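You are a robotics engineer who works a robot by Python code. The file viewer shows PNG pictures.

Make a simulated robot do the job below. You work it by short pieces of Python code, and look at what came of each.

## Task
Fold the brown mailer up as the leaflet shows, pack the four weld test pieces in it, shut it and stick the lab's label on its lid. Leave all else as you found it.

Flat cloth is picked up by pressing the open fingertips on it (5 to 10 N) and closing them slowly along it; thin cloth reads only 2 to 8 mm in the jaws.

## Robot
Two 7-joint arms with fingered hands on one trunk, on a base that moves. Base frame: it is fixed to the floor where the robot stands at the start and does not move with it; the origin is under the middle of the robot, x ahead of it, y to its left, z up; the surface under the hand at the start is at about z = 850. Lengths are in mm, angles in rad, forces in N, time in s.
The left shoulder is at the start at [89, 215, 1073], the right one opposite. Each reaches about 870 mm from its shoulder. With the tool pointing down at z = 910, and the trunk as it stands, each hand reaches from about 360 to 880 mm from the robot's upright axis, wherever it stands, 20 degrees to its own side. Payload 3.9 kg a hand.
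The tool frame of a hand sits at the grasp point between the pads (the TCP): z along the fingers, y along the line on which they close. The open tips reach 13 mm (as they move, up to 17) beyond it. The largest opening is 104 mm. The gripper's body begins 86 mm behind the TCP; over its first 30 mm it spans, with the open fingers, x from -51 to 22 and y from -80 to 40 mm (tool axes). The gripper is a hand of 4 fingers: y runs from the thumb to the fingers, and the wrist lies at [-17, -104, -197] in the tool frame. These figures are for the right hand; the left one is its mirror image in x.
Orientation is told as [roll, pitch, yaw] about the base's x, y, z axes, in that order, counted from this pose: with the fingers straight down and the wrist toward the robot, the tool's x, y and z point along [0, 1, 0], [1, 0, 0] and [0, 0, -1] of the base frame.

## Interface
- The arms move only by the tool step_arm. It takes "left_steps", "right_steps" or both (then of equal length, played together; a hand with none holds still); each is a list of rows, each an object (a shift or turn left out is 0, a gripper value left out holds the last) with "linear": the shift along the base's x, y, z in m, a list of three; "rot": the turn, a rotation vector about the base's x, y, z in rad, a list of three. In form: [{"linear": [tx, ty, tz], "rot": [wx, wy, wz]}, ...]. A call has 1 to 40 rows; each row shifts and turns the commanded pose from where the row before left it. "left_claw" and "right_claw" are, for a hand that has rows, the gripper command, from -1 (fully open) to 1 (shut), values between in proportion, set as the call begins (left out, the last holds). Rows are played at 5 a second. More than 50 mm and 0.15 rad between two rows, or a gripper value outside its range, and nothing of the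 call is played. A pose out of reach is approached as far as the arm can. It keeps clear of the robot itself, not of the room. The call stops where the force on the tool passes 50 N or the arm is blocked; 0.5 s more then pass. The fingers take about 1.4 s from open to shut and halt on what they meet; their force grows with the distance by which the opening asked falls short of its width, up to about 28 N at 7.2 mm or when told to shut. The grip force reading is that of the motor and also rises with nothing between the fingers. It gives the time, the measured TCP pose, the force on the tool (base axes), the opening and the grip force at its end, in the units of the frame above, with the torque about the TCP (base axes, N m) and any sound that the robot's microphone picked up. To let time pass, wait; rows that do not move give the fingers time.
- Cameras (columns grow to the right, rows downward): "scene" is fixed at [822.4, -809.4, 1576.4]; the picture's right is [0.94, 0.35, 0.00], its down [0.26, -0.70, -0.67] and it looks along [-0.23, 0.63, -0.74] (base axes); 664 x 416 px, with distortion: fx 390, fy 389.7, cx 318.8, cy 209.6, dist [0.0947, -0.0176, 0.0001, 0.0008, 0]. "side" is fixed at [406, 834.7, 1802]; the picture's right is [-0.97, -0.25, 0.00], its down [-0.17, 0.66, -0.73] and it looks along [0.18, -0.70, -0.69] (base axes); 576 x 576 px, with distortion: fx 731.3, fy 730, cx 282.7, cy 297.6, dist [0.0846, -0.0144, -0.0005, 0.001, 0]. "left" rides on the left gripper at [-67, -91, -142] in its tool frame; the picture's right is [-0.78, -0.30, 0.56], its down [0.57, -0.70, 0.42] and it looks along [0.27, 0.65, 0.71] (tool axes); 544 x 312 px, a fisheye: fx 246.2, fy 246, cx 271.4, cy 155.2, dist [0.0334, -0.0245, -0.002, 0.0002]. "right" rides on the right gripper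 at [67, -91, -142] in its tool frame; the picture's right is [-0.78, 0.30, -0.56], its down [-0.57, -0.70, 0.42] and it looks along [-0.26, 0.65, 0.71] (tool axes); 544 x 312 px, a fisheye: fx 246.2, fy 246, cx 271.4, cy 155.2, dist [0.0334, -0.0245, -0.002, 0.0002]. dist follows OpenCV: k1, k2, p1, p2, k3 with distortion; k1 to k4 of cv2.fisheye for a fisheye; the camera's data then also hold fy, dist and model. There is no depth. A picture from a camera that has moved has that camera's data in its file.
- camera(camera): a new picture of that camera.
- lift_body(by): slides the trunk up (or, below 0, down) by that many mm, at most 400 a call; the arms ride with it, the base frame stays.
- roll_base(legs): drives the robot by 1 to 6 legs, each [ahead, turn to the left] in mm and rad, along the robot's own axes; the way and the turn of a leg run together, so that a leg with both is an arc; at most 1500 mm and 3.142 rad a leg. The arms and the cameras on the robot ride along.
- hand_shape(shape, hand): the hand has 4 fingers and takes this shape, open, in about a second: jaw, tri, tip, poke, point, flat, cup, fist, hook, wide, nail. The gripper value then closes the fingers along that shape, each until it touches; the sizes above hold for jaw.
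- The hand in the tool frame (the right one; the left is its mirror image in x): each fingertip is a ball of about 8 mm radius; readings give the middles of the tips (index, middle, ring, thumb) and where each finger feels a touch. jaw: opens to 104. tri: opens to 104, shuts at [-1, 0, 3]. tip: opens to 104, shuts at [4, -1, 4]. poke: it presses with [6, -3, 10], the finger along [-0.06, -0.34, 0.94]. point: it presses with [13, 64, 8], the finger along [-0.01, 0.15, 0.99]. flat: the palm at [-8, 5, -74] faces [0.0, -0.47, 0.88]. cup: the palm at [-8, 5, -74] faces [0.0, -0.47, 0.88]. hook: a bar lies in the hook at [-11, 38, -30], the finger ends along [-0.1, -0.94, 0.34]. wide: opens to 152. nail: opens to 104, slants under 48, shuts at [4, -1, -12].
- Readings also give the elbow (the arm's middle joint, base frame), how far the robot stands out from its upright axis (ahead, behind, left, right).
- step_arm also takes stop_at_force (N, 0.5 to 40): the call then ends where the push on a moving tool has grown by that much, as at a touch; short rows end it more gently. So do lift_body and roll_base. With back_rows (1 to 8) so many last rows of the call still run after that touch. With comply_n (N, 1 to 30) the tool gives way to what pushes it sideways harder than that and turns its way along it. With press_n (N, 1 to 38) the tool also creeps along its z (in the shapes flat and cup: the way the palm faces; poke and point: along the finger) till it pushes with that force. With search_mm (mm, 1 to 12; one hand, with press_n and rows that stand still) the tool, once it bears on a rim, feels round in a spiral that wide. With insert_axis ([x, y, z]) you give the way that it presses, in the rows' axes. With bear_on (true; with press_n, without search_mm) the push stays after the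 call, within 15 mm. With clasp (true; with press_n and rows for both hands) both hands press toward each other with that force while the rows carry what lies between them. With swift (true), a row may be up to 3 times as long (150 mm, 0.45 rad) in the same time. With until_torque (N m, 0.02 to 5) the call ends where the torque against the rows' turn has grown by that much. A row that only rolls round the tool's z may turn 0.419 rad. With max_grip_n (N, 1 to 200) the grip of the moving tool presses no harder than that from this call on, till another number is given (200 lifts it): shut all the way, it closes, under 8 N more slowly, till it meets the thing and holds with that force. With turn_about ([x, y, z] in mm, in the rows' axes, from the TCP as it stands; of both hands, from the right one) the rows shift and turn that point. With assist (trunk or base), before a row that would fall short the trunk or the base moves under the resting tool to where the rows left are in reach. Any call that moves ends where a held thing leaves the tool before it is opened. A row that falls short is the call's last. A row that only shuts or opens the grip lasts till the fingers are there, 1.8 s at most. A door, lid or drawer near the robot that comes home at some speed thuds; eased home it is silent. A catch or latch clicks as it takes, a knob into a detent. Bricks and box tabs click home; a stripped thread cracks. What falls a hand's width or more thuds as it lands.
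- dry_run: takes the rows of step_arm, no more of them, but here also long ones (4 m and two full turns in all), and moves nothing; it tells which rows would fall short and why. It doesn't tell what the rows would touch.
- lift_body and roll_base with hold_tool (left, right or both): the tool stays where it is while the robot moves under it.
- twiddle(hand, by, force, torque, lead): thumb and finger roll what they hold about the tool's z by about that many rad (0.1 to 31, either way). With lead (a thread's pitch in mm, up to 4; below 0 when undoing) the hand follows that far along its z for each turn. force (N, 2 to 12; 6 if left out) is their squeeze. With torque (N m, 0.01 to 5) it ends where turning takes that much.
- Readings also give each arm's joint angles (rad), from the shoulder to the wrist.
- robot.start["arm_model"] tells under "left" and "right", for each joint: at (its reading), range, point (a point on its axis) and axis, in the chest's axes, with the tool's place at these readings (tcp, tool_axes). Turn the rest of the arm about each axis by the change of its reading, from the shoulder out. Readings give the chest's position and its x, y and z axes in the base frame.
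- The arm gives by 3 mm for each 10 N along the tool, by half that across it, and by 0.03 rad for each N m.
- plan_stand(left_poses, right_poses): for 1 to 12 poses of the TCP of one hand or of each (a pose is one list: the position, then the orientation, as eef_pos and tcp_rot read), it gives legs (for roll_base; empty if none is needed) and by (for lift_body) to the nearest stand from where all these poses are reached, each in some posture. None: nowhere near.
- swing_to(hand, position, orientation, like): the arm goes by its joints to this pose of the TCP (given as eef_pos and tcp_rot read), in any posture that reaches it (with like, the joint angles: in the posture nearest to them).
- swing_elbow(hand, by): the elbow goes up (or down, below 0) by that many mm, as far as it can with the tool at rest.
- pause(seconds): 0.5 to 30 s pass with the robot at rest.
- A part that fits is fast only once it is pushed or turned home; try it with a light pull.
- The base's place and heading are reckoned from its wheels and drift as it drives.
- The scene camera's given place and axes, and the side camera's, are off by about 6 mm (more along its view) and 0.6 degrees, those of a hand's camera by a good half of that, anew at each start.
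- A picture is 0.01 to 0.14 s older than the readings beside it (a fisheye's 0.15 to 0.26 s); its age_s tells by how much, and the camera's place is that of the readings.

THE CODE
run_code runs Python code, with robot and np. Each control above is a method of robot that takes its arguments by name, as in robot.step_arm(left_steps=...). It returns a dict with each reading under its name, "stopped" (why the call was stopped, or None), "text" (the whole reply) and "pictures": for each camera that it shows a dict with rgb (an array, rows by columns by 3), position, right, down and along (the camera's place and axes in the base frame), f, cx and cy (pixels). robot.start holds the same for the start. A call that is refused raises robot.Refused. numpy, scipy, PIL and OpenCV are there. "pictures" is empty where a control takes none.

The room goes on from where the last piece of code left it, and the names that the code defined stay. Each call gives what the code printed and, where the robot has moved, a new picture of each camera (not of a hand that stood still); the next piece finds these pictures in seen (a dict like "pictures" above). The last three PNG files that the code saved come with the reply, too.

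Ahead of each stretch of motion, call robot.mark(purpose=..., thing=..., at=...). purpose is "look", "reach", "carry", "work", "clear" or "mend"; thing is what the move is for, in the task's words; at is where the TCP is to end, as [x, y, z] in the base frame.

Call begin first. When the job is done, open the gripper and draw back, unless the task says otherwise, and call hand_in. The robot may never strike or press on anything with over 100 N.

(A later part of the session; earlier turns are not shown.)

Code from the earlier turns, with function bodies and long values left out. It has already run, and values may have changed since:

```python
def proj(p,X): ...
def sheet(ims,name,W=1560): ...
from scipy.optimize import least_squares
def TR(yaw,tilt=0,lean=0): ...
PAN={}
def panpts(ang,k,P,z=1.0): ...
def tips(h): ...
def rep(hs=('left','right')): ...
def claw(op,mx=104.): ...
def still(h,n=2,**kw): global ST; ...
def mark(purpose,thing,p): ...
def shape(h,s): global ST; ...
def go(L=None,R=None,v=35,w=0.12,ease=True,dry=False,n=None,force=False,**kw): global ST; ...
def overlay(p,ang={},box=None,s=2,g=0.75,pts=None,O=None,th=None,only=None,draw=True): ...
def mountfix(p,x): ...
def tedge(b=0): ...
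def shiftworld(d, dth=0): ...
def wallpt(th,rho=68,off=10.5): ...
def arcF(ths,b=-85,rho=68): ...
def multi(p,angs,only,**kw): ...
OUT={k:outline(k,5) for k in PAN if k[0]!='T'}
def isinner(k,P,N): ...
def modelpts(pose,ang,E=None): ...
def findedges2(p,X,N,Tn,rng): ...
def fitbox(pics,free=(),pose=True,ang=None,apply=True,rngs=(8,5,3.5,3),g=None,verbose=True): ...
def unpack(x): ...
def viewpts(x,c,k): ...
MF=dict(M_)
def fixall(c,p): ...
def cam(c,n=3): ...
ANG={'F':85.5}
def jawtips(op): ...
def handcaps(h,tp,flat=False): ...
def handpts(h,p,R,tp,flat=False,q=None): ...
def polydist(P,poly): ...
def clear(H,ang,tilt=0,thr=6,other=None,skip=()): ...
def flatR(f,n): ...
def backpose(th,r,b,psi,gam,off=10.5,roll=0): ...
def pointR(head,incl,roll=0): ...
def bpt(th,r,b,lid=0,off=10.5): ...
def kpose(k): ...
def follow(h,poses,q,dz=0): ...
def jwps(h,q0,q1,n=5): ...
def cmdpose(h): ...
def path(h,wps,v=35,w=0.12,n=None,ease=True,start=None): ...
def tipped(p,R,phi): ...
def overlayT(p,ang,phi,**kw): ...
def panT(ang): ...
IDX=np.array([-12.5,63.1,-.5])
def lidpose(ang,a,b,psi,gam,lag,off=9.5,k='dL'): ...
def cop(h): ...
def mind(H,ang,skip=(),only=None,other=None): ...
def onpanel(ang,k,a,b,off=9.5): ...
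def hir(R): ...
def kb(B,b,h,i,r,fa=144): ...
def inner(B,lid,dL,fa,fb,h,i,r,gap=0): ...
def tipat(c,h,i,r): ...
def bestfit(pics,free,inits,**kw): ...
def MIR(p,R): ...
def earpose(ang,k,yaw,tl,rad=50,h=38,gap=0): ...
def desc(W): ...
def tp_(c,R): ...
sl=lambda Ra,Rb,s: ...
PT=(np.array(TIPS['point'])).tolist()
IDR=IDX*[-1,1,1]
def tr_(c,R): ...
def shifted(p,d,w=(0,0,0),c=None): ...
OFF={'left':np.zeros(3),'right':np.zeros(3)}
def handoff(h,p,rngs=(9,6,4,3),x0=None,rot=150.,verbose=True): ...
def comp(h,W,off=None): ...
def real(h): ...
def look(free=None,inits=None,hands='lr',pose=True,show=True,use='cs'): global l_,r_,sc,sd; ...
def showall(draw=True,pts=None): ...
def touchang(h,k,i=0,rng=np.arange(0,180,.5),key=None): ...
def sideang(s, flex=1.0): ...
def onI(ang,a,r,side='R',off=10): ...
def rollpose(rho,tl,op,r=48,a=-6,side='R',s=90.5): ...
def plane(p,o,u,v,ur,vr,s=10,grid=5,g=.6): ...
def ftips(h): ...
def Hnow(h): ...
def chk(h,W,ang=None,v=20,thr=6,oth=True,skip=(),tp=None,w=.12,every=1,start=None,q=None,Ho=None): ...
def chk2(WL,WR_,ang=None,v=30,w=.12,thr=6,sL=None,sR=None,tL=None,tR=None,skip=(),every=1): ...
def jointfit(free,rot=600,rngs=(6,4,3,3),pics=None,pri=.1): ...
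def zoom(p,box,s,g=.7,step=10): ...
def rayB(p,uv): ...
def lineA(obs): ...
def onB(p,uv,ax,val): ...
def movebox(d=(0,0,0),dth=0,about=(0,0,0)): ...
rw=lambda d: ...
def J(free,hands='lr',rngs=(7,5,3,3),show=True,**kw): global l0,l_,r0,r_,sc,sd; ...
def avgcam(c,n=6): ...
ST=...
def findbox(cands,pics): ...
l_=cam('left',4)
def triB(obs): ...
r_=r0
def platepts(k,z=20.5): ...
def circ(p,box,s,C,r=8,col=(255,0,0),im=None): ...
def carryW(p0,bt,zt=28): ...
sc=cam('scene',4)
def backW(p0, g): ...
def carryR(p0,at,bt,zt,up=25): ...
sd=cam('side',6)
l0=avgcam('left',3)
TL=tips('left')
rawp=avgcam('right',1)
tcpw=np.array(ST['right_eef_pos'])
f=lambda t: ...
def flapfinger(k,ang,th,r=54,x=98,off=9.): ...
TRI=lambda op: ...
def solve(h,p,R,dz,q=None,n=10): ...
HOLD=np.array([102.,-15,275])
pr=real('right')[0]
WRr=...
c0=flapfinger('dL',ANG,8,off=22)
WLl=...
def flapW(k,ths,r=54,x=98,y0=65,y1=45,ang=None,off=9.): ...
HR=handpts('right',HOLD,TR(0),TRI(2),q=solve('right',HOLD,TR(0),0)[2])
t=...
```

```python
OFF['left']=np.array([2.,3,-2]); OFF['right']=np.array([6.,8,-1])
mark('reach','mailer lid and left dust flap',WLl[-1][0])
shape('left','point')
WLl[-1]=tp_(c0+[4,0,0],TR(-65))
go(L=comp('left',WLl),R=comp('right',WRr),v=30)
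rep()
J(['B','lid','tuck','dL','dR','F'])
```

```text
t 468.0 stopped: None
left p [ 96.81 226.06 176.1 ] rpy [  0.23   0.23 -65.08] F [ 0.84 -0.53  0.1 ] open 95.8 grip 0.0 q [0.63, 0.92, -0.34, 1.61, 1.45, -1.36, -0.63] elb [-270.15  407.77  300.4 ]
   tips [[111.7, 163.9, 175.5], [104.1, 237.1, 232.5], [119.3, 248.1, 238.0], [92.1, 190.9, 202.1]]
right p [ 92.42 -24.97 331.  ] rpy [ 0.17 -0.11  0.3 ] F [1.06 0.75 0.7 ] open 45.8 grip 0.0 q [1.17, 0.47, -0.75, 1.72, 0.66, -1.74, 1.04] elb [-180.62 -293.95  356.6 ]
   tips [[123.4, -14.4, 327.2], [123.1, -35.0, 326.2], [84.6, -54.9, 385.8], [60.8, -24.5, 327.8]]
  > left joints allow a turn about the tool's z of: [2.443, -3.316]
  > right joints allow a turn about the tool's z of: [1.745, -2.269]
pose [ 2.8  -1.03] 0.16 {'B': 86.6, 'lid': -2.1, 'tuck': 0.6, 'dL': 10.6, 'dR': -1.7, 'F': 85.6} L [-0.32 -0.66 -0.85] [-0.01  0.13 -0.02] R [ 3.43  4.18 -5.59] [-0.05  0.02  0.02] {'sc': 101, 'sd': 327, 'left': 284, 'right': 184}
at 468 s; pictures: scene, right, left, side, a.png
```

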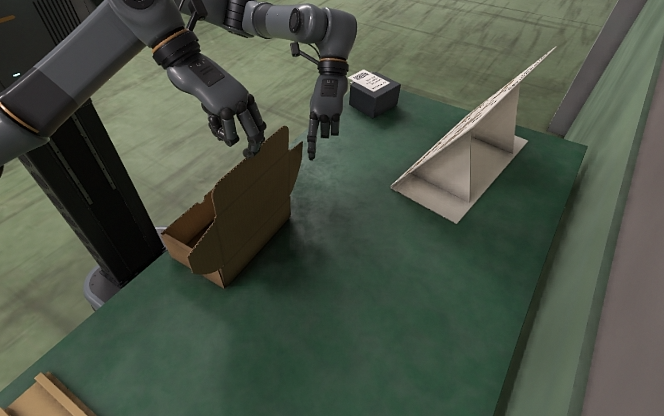

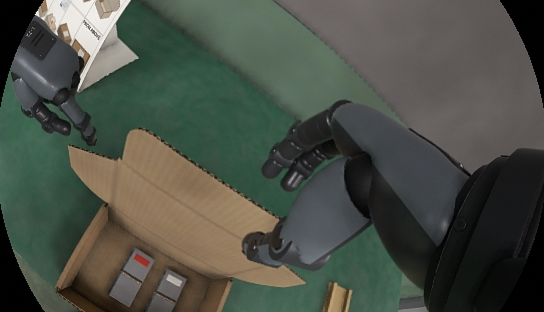

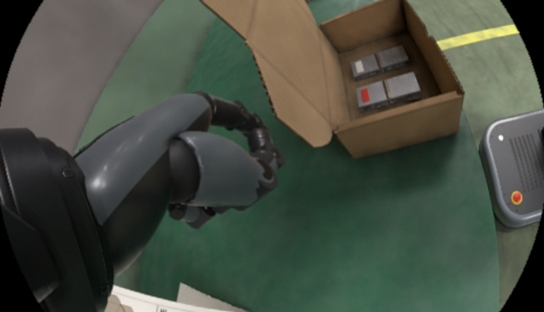

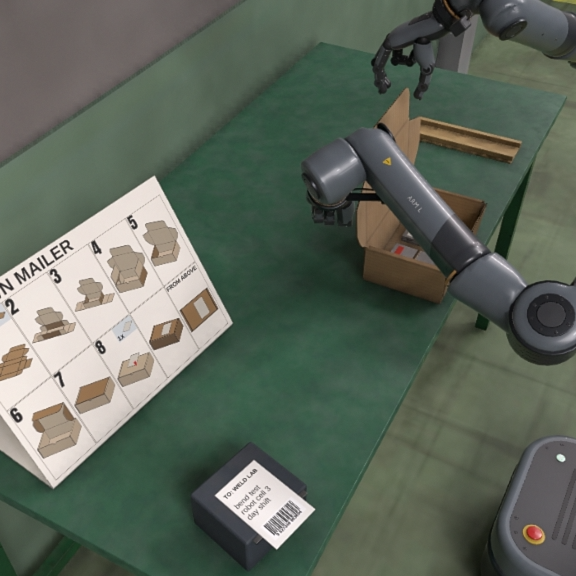

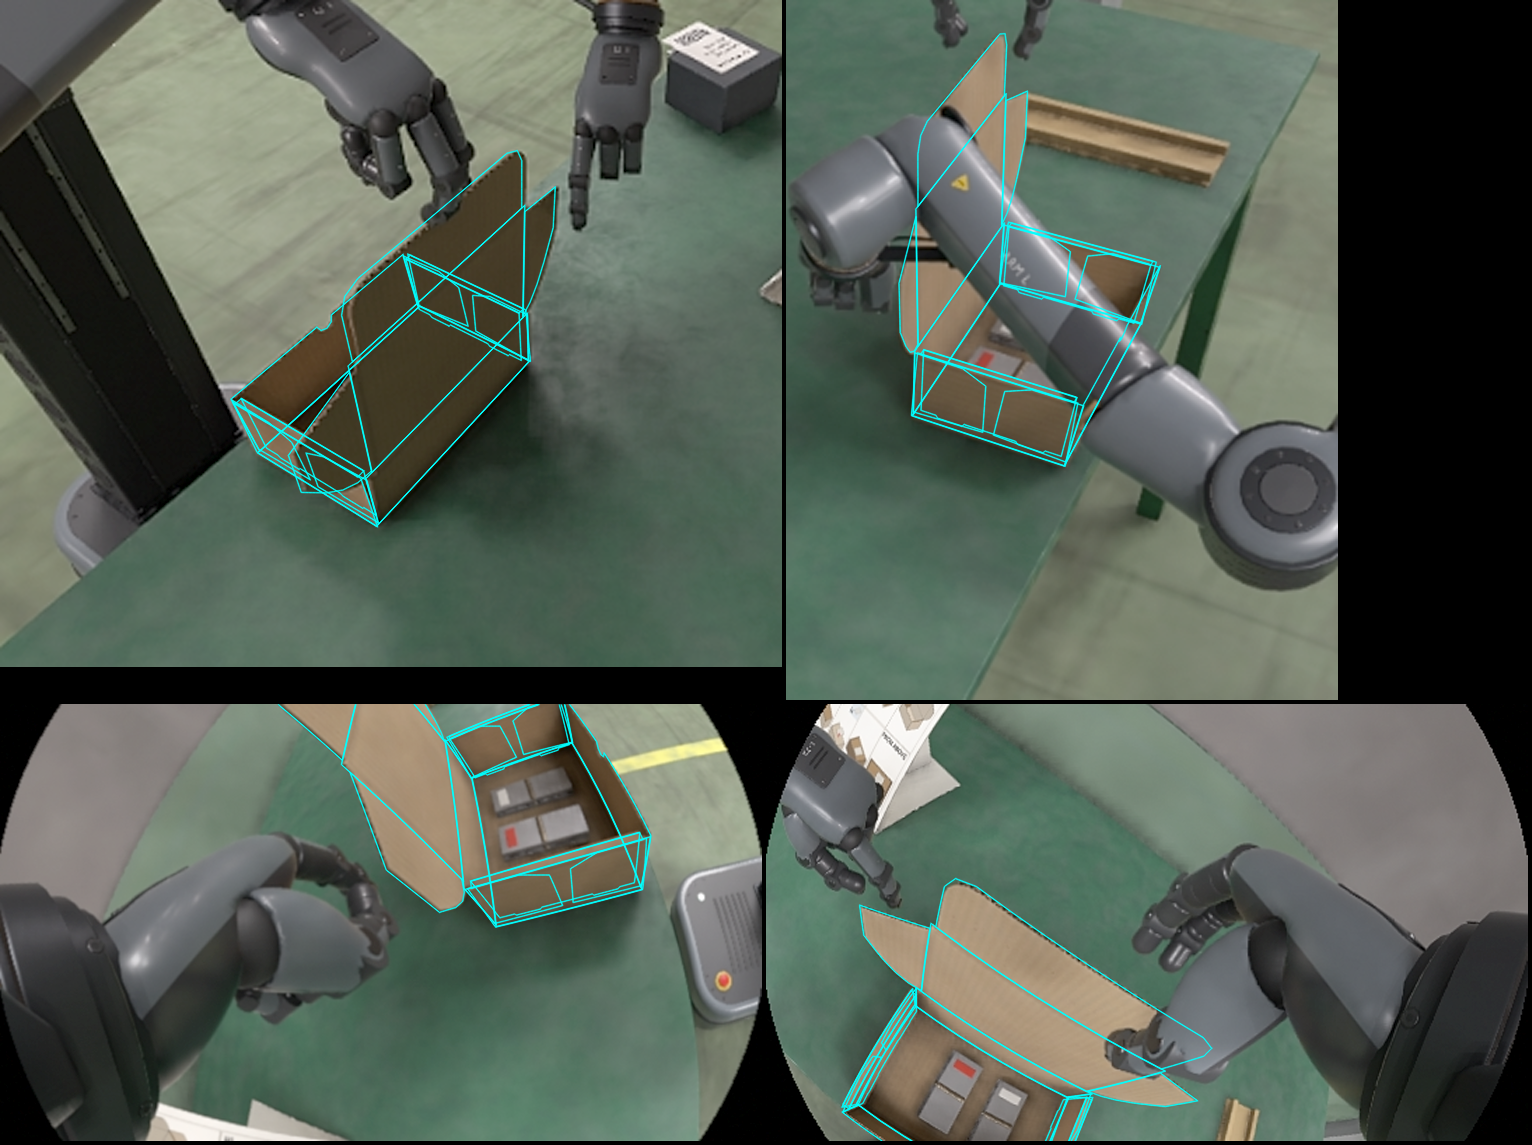

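```python
HOLD=panpts(ANG,'tuck',[(349,-15)])[0]+[0,0,3.5]; print(HOLD,real('right')[0])
mark('reach','mailer lid',HOLD)
go(R=comp('right',[(HOLD+[1,0,25],TR(0,-2)),(HOLD,TR(0,-2))]),v=14,right_claw=claw(34))
mark('work','mailer lid',HOLD)
still('right',1,right_claw=1.0,max_grip_n=200)
rep(['right'])
```

```text
[ 99.06 -15.   276.03] [ 92.98 -20.01 325.41]
t 472.0 stopped: None
right p [ 96.51 -19.57 281.9 ] rpy [-0.11  1.6  -0.27] F [-0.14  0.17 -1.6 ] open 0.4 grip 28.1 q [1.12, 0.46, -0.82, 1.68, 0.63, -1.67, 1.06] elb [-191.34 -293.26  337.5 ]
   tips [[103.6, -12.6, 277.2], [101.8, -30.7, 278.5], [91.0, -49.0, 343.8], [89.5, -20.8, 280.4]]
  > left_mean force: [0.15, 0.08, -0.16]
  > right_mean force: [0.1, -0.03, -0.13]
  > right_touch: [[6.7, 2.2, 2.3], [-10.6, 0.5, 4.1], -, [-1.0, -1.8, 2.2]]
  > right joints allow a turn about the tool's z of: [1.745, -2.094]
at 472 s; pictures: scene, right, side
```

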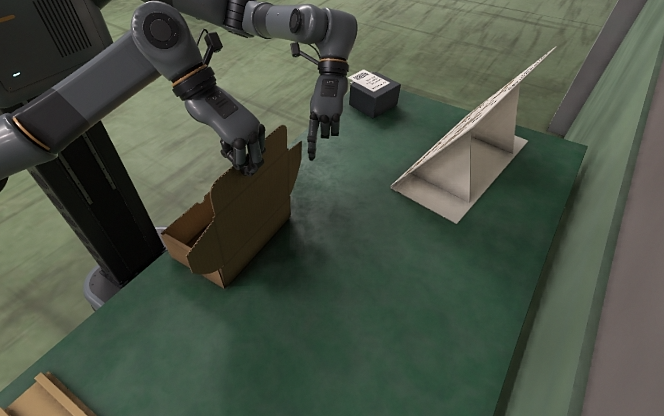

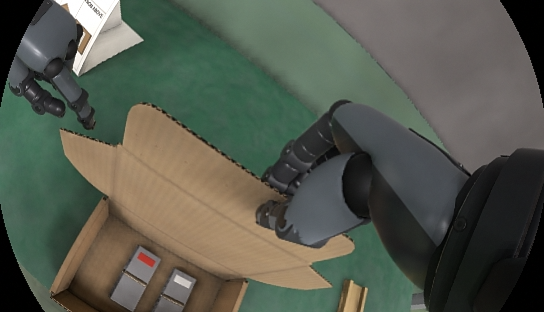

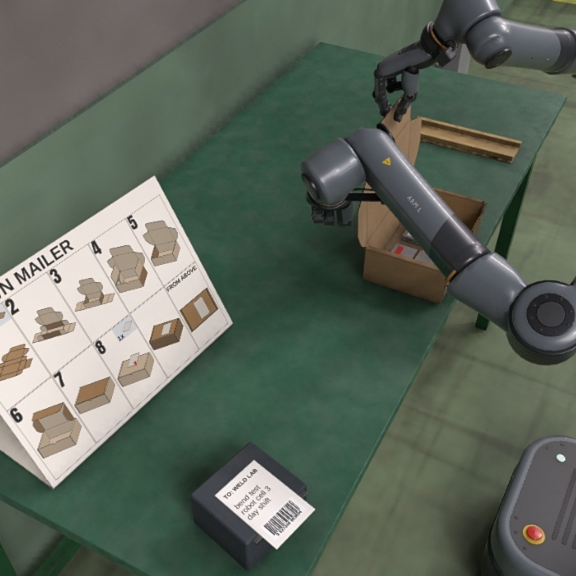

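```python
J(['B','lid','tuck','dL','dR','F'],show=False)
W=flapW('dL',[12,30,50,70,90,105],off=8.5)
mark('work','left dust flap',flapW('dL',[131])[0][0])
go(L=comp('left',W),v=10,w=.08)
rep()
ANG['dL']=105.
J(['B','lid','tuck','dL','dR','F'])
```

```text
pose [-0.28  1.37] 0.08 {'B': 86.9, 'lid': -1.4, 'tuck': -0.2, 'dL': 10.5, 'dR': -0.7, 'F': 85.4} L [-0.36 -0.08 -1.21] [-0.06  0.13 -0.01] R [ 2.42  4.63 -5.53] [-0.05 -0.09 -0.02] {'sc': 67, 'sd': 294, 'left': 273, 'right': 161}
t 475.9 stopped: None
left p [  3.47 161.06 183.3 ] rpy [ -0.29  -0.06 -50.08] F [ 0.16  2.49 -0.6 ] open 0.2 grip 0.0 q [0.35, 0.99, -0.32, 2.15, 1.17, -1.26, -0.02] elb [-332.59  441.85  282.6 ]
   tips [[33.9, 104.9, 183.1], [7.8, 174.2, 239.5], [19.7, 188.8, 244.8], [8.1, 126.1, 209.6]]
right p [ 96.3  -21.79 282.7 ] rpy [-0.11  1.6  -0.29] F [ 0.09 -1.31 -1.7 ] open 0.4 grip 27.9 q [1.12, 0.46, -0.82, 1.68, 0.64, -1.67, 1.06] elb [-192.64 -294.21  337.3 ]
   tips [[103.4, -14.8, 278.0], [102.7, -32.7, 278.5], [94.8, -51.4, 346.8], [89.8, -22.1, 280.3]]
  > left_touch: [[-17.4, 70.0, -3.0], -, -, -]
  > right_touch: [[7.0, 1.0, 2.9], [-11.1, 1.9, 3.6], -, [0.2, -1.8, 2.5]]
  > left joints allow a turn about the tool's z of: [2.793, -1.571]
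pose [-3.83 -5.7 ] 2.13 {'B': 84.9, 'lid': 0.5, 'tuck': -0.5, 'dL': 99.4, 'dR': 0.8, 'F': 87.0} L [ 4.92 -1.9  -9.19] [-0.01 -0.02  0.01] R [ 2.2   4.31 -6.45] [-0.05 -0.04  0.06] {'sc': 100, 'sd': 293, 'left': 306, 'right': 125}
at 476 s; pictures: scene, left, side, a.png
```

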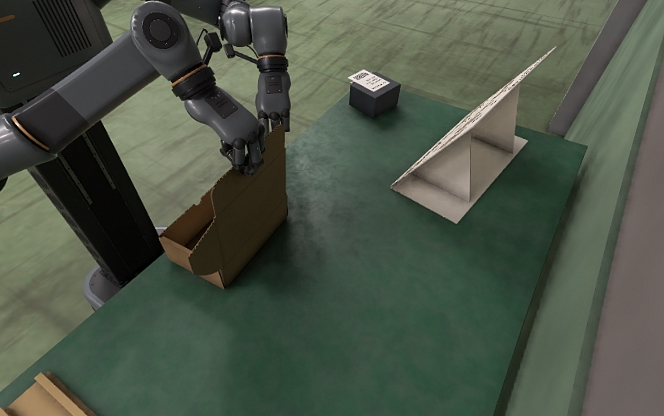

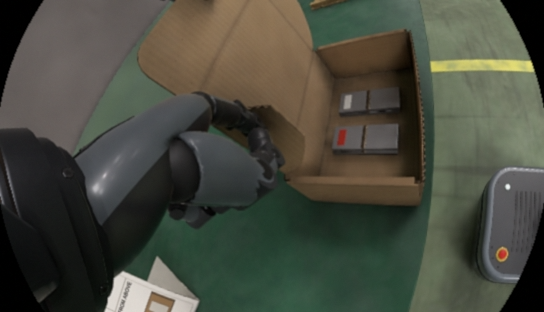

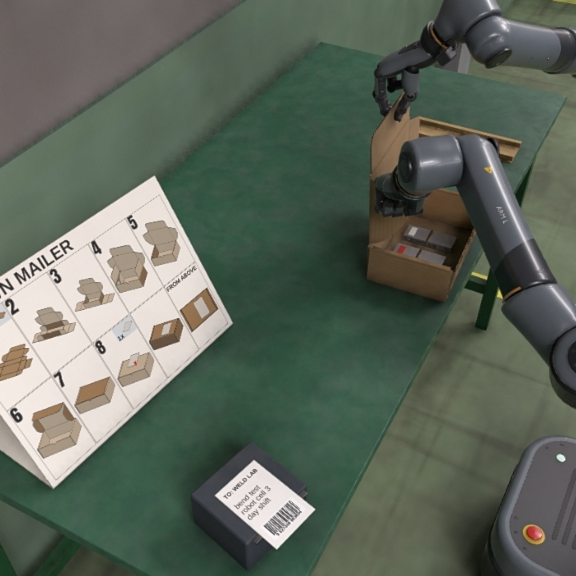

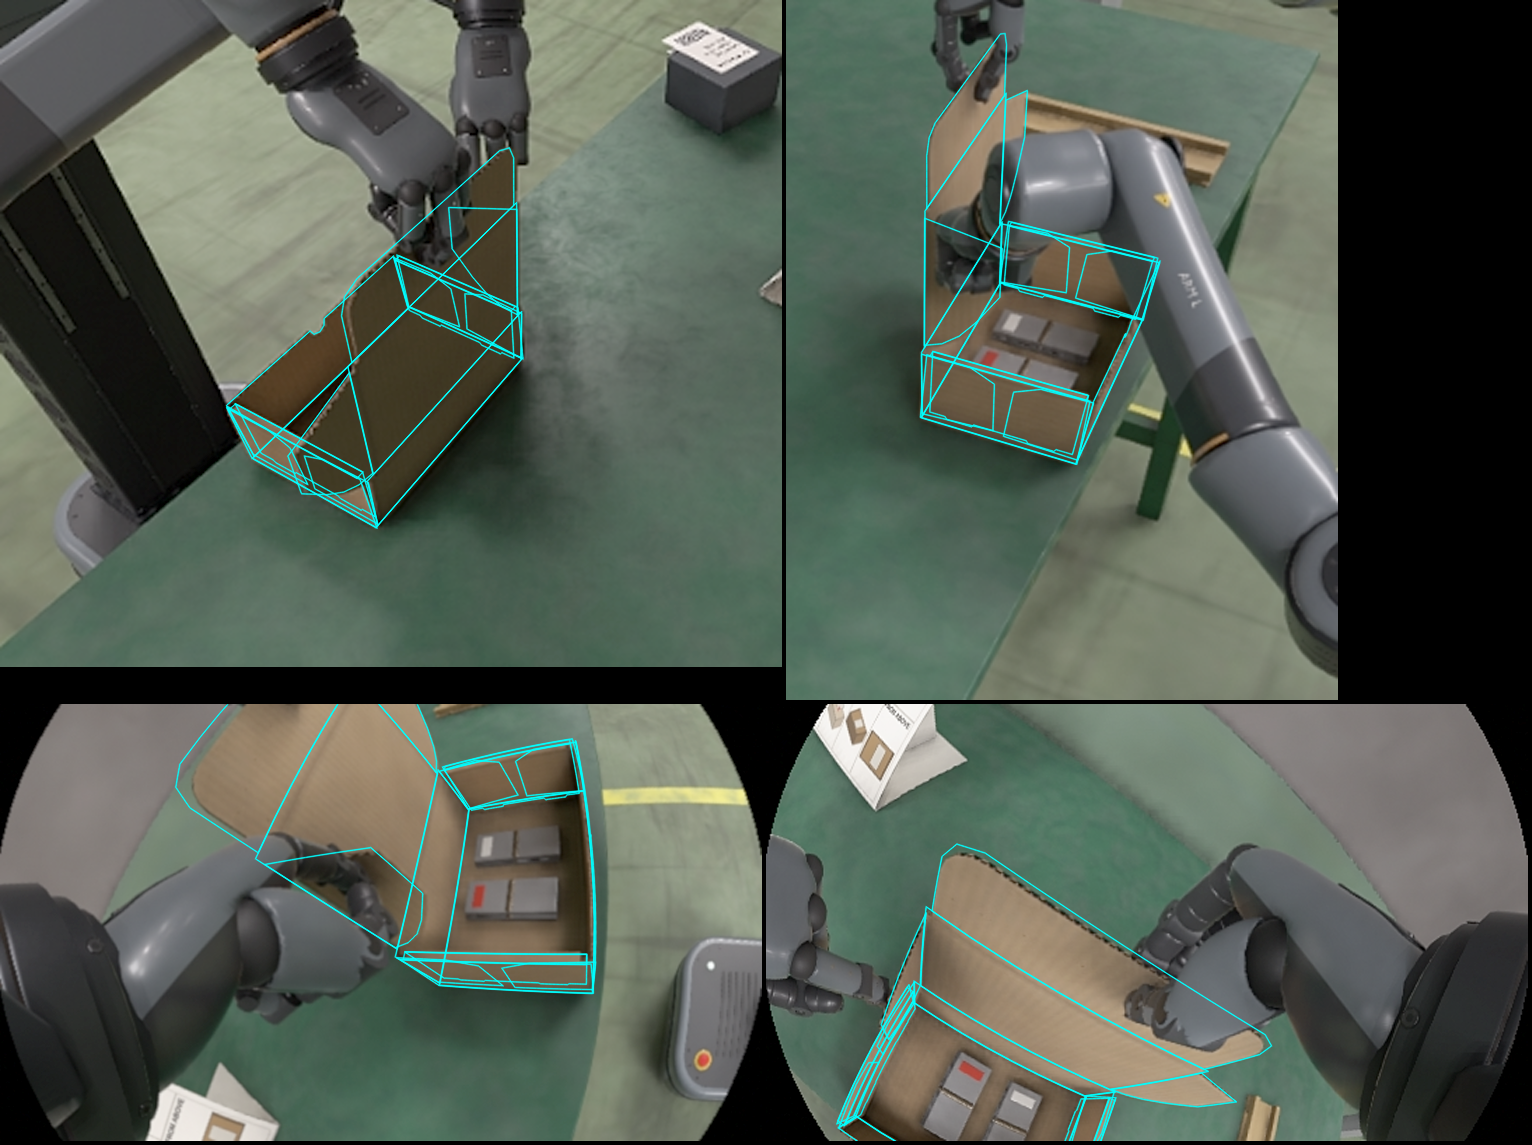

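```python
ANG.update(B=87.,lid=0.5,tuck=0.); OFF['left']=np.array([1.,-1,-3])
J(['B','lid','tuck','dL','dR','F'],rngs=(10,7,5,3,3),show=False)
J(['B','lid','tuck','dL','dR','F'],rngs=(6,4,3,3))
touchang('left','dL',rng=np.arange(60,150,.5)); print(tedge(120),tedge(-120))
```

```text
pose [-0.02  0.02] 0.06 {'B': 84.8, 'lid': 0.2, 'tuck': 1.4, 'dL': 98.7, 'dR': 0.7, 'F': 87.5} L [ 4.51 -1.93 -9.15] [-0.02 -0.01  0.05] R [ 3.31  4.32 -5.5 ] [-0.04 -0.01  0.  ] {'sc': 97, 'sd': 292, 'left': 290, 'right': 143}
pose [-0.   -0.39] 0.01 {'B': 84.7, 'lid': 0.3, 'tuck': 1.4, 'dL': 98.7, 'dR': 0.9, 'F': 87.5} L [ 4.55 -2.26 -9.1 ] [-0.02 -0.02  0.05] R [ 3.35  3.92 -5.49] [-0.04 -0.01  0.01] {'sc': 114, 'sd': 293, 'left': 280, 'right': 142}
touch [ 47.33  98.46 177.36] dL 105.0 [249.68 155.62   0.07]
-87.69313241670939 -100.43072103719506
at 476 s; pictures: a.png
```

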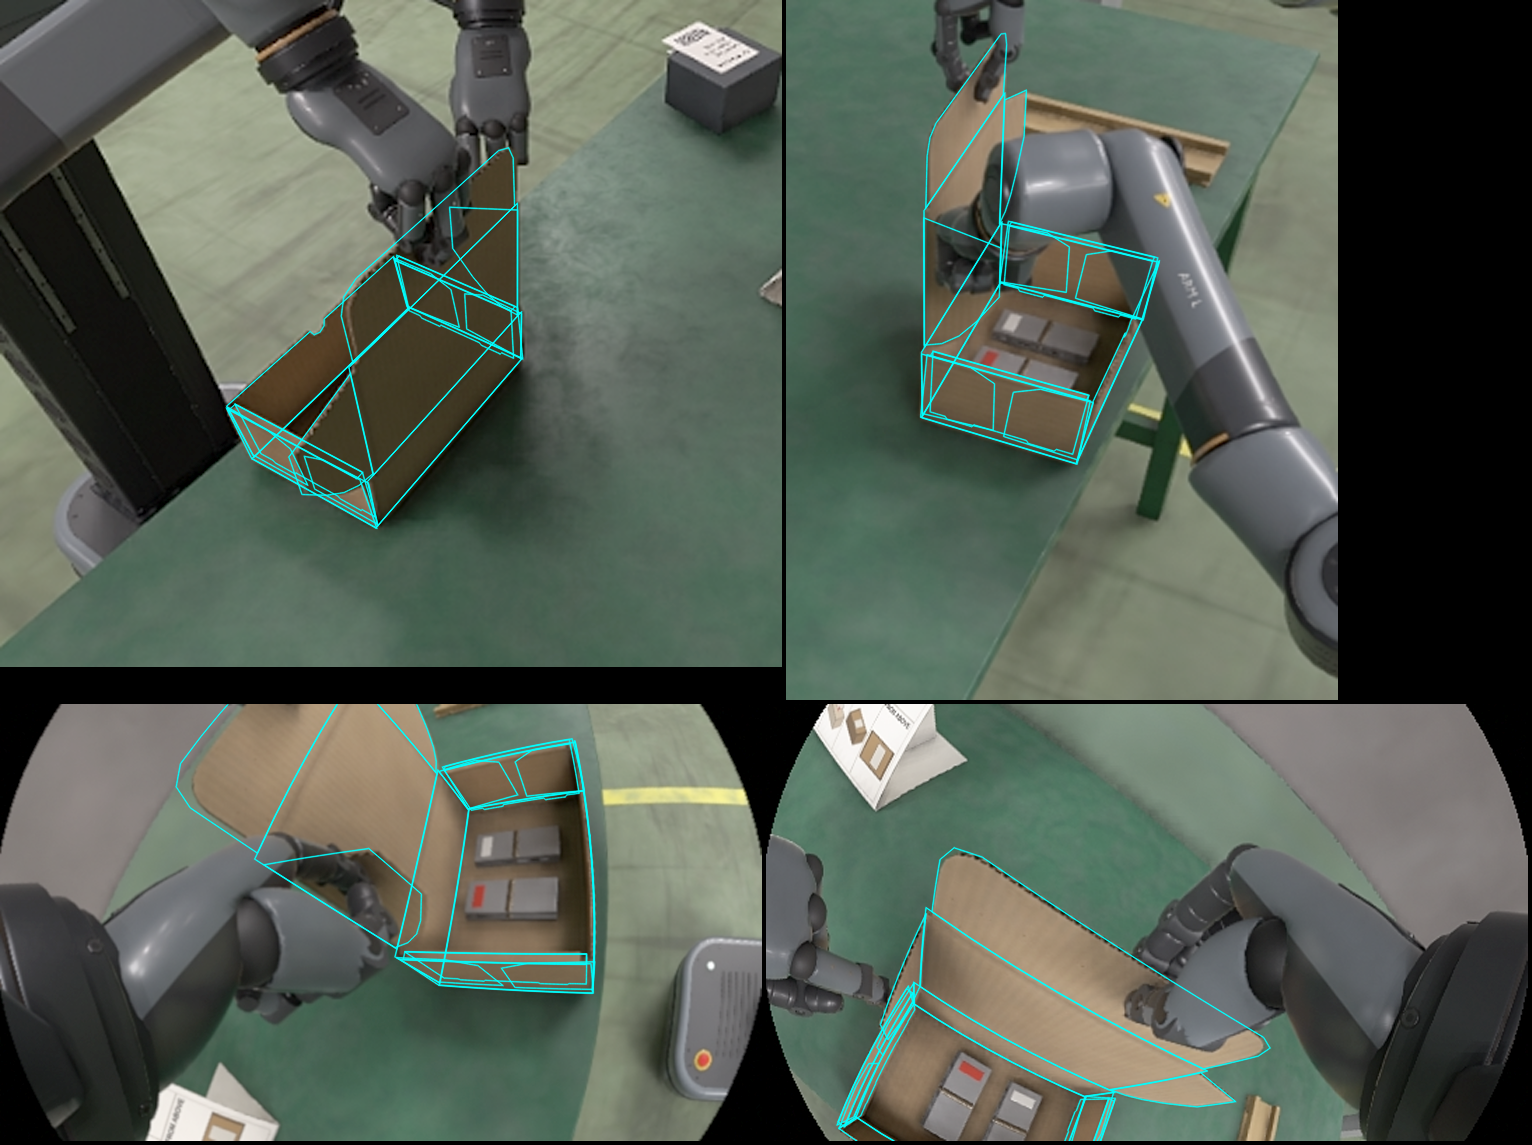

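```python
sheet([overlay(l_,ANG,(110,0,450,215),s=4.5)],'a.png')
sheet([overlay(r_,ANG,(40,85,380,312),s=4.5)],'b.png')
sheet([overlay(sc,ANG,(150,115,305,295),s=5.5),overlay(sd,ANG,(355,80,495,310),s=4.6)],'c.png')
```

```text
at 476 s; pictures: a.png, b.png, c.png
```

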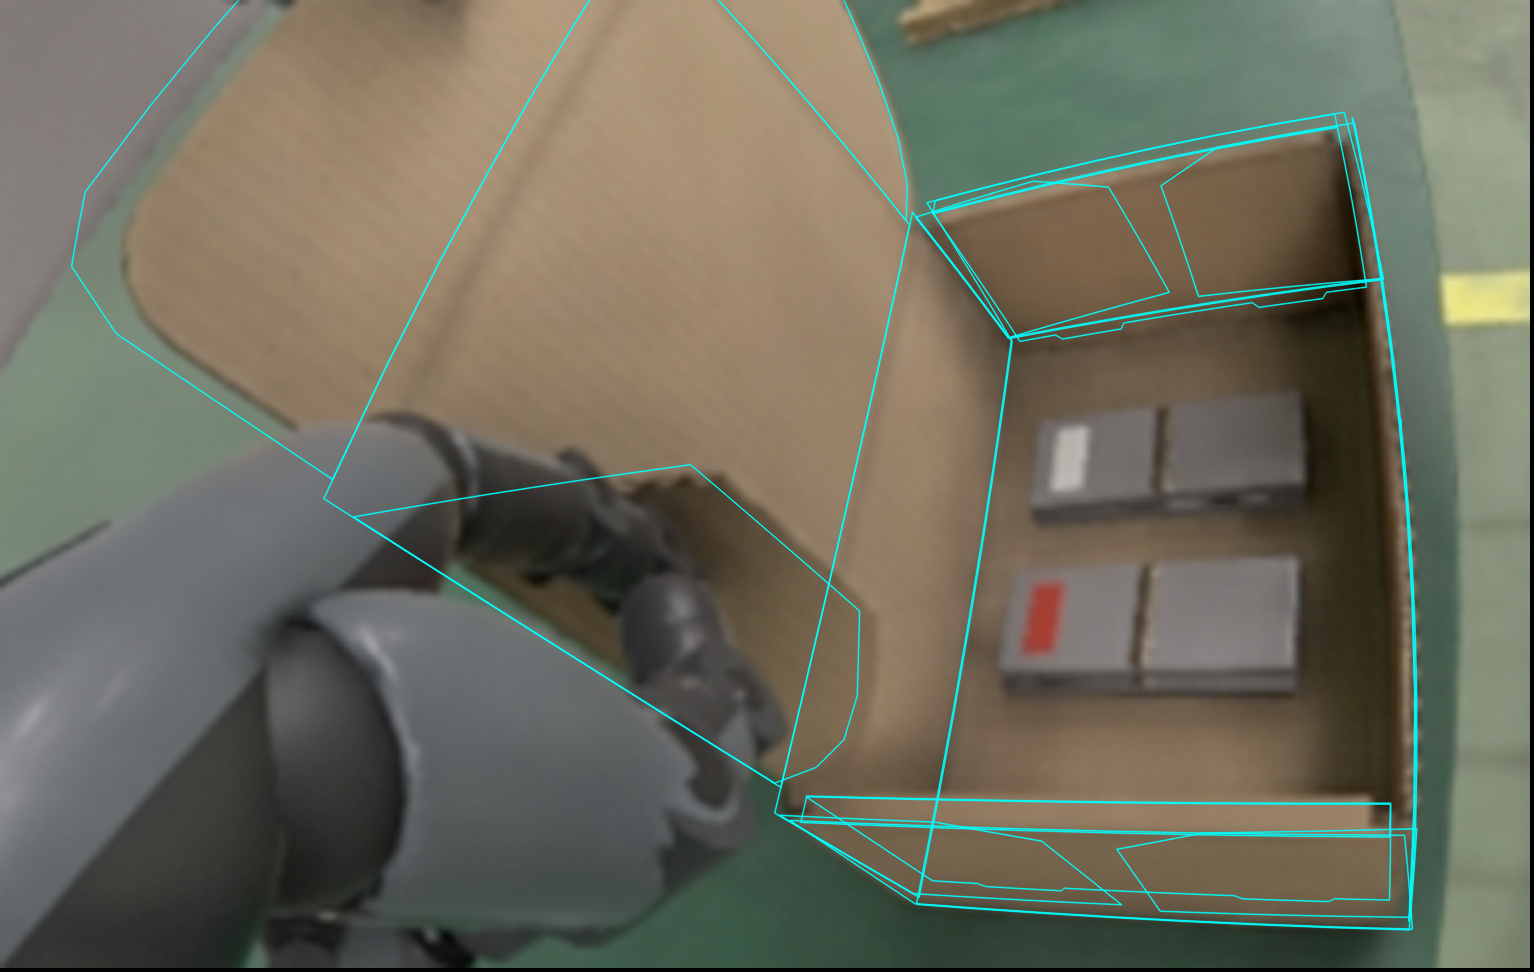

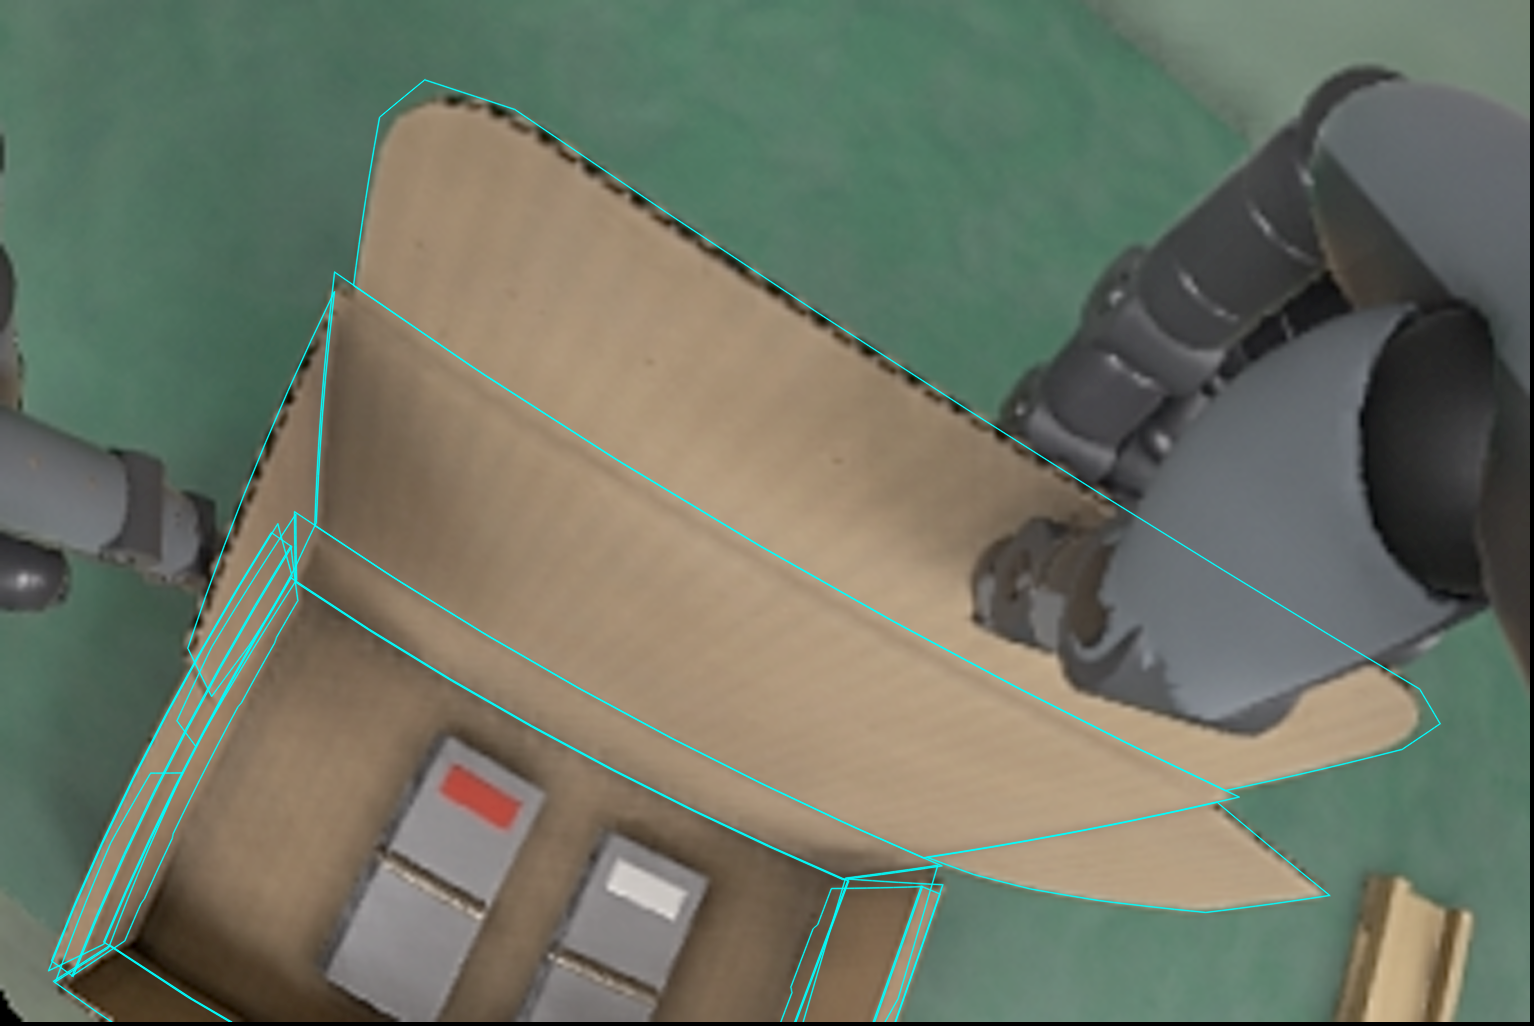

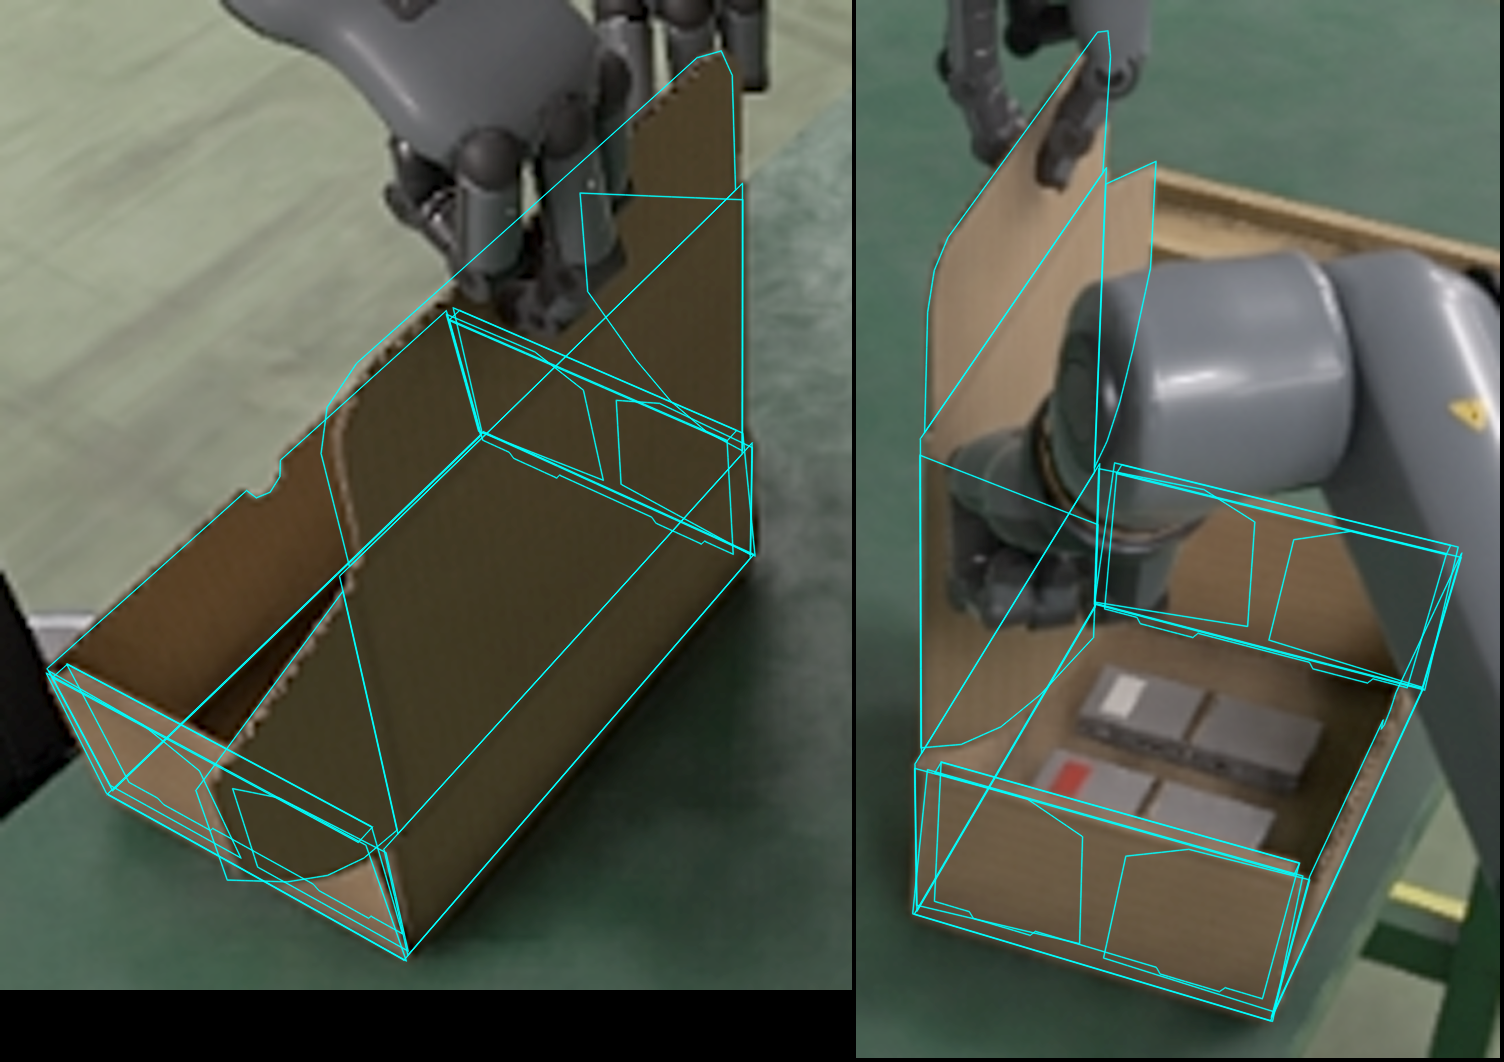

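```python
print({k:len(v[0]) for k,v in OUT.items()})
half=[(303.5,104.5),(348,104.5),(358,102.5),(366.5,97),(372,88.5),(374,78)]
poly=half+[(a,-b) for a,b in half[::-1]]
PAN['tuck']=PAN['tuck'][:3]+(poly,)
def edgesamples(poly,skip_last=True,step=6):
    P=[];N=[]; poly=np.array(poly,float); c=poly.mean(0)
    for a,b in zip(poly[:-1],poly[1:]):
        n=max(1,int(np.linalg.norm(b-a)/step)); d=(b-a)/np.linalg.norm(b-a); nn=np.array([d[1],-d[0]]); nn*=np.sign(nn@((a+b)/2-c))
        for t in (np.arange(n)+.5)/n: P.append(a+(b-a)*t); N.append(nn)
    return np.array(P),np.array(N)
OUT['tuck']=edgesamples(poly)
for x0 in ([2,0,0],[2,-3,1],[4,0,-2]):
    ll=handoff('left',l0,x0=np.array(x0,float),rngs=(4,3,3),rot=300)
OFF['left']=np.array([2,-1,0.])
J(['B','lid','tuck','dL','dR','F'],rngs=(4,3,3),show=False)
touchang('left','dL',rng=np.arange(60,150,.5))
sheet([overlay(l_,ANG,(110,0,450,215),s=4.5)],'a.png')
sheet([overlay(r_,ANG,(40,85,380,312),s=4.5)],'b.png')
```

```text
{'base': 154, 'F': 116, 'B': 122, 'lid': 144, 'tuck': 100, 'eFL': 50, 'eBL': 50, 'dL': 65, 'SL': 90, 'IL': 78, 'eFR': 50, 'eBR': 50, 'dR': 65, 'SR': 90, 'IR': 78}
left real-read [ 8.2 -1.8 -6.3] [ 0.04  2.32 -0.03] med 0.38 281
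left real-read [ 4.  -7.   2.8] [ 1.59 -0.03  0.2 ] med 0.31 241
left real-read [  4.6   0.  -14.3] [-1.18 -0.13  0.  ] med 0.2 284
pose [ 0.02 -0.01] -0.03 {'B': 84.7, 'lid': 0.4, 'tuck': 0.3, 'dL': 98.8, 'dR': 0.5, 'F': 87.2} L [ 4.08 -1.95 -7.38] [-0.02 -0.03  0.07] R [ 3.43  3.85 -5.8 ] [-0.04 -0.02 -0.01] {'sc': 115, 'sd': 295, 'left': 319, 'right': 140}
touch [ 46.78  98.81 179.08] dL 104.5 [251.46 155.9    0.05]
at 476 s; pictures: a.png, b.png
```

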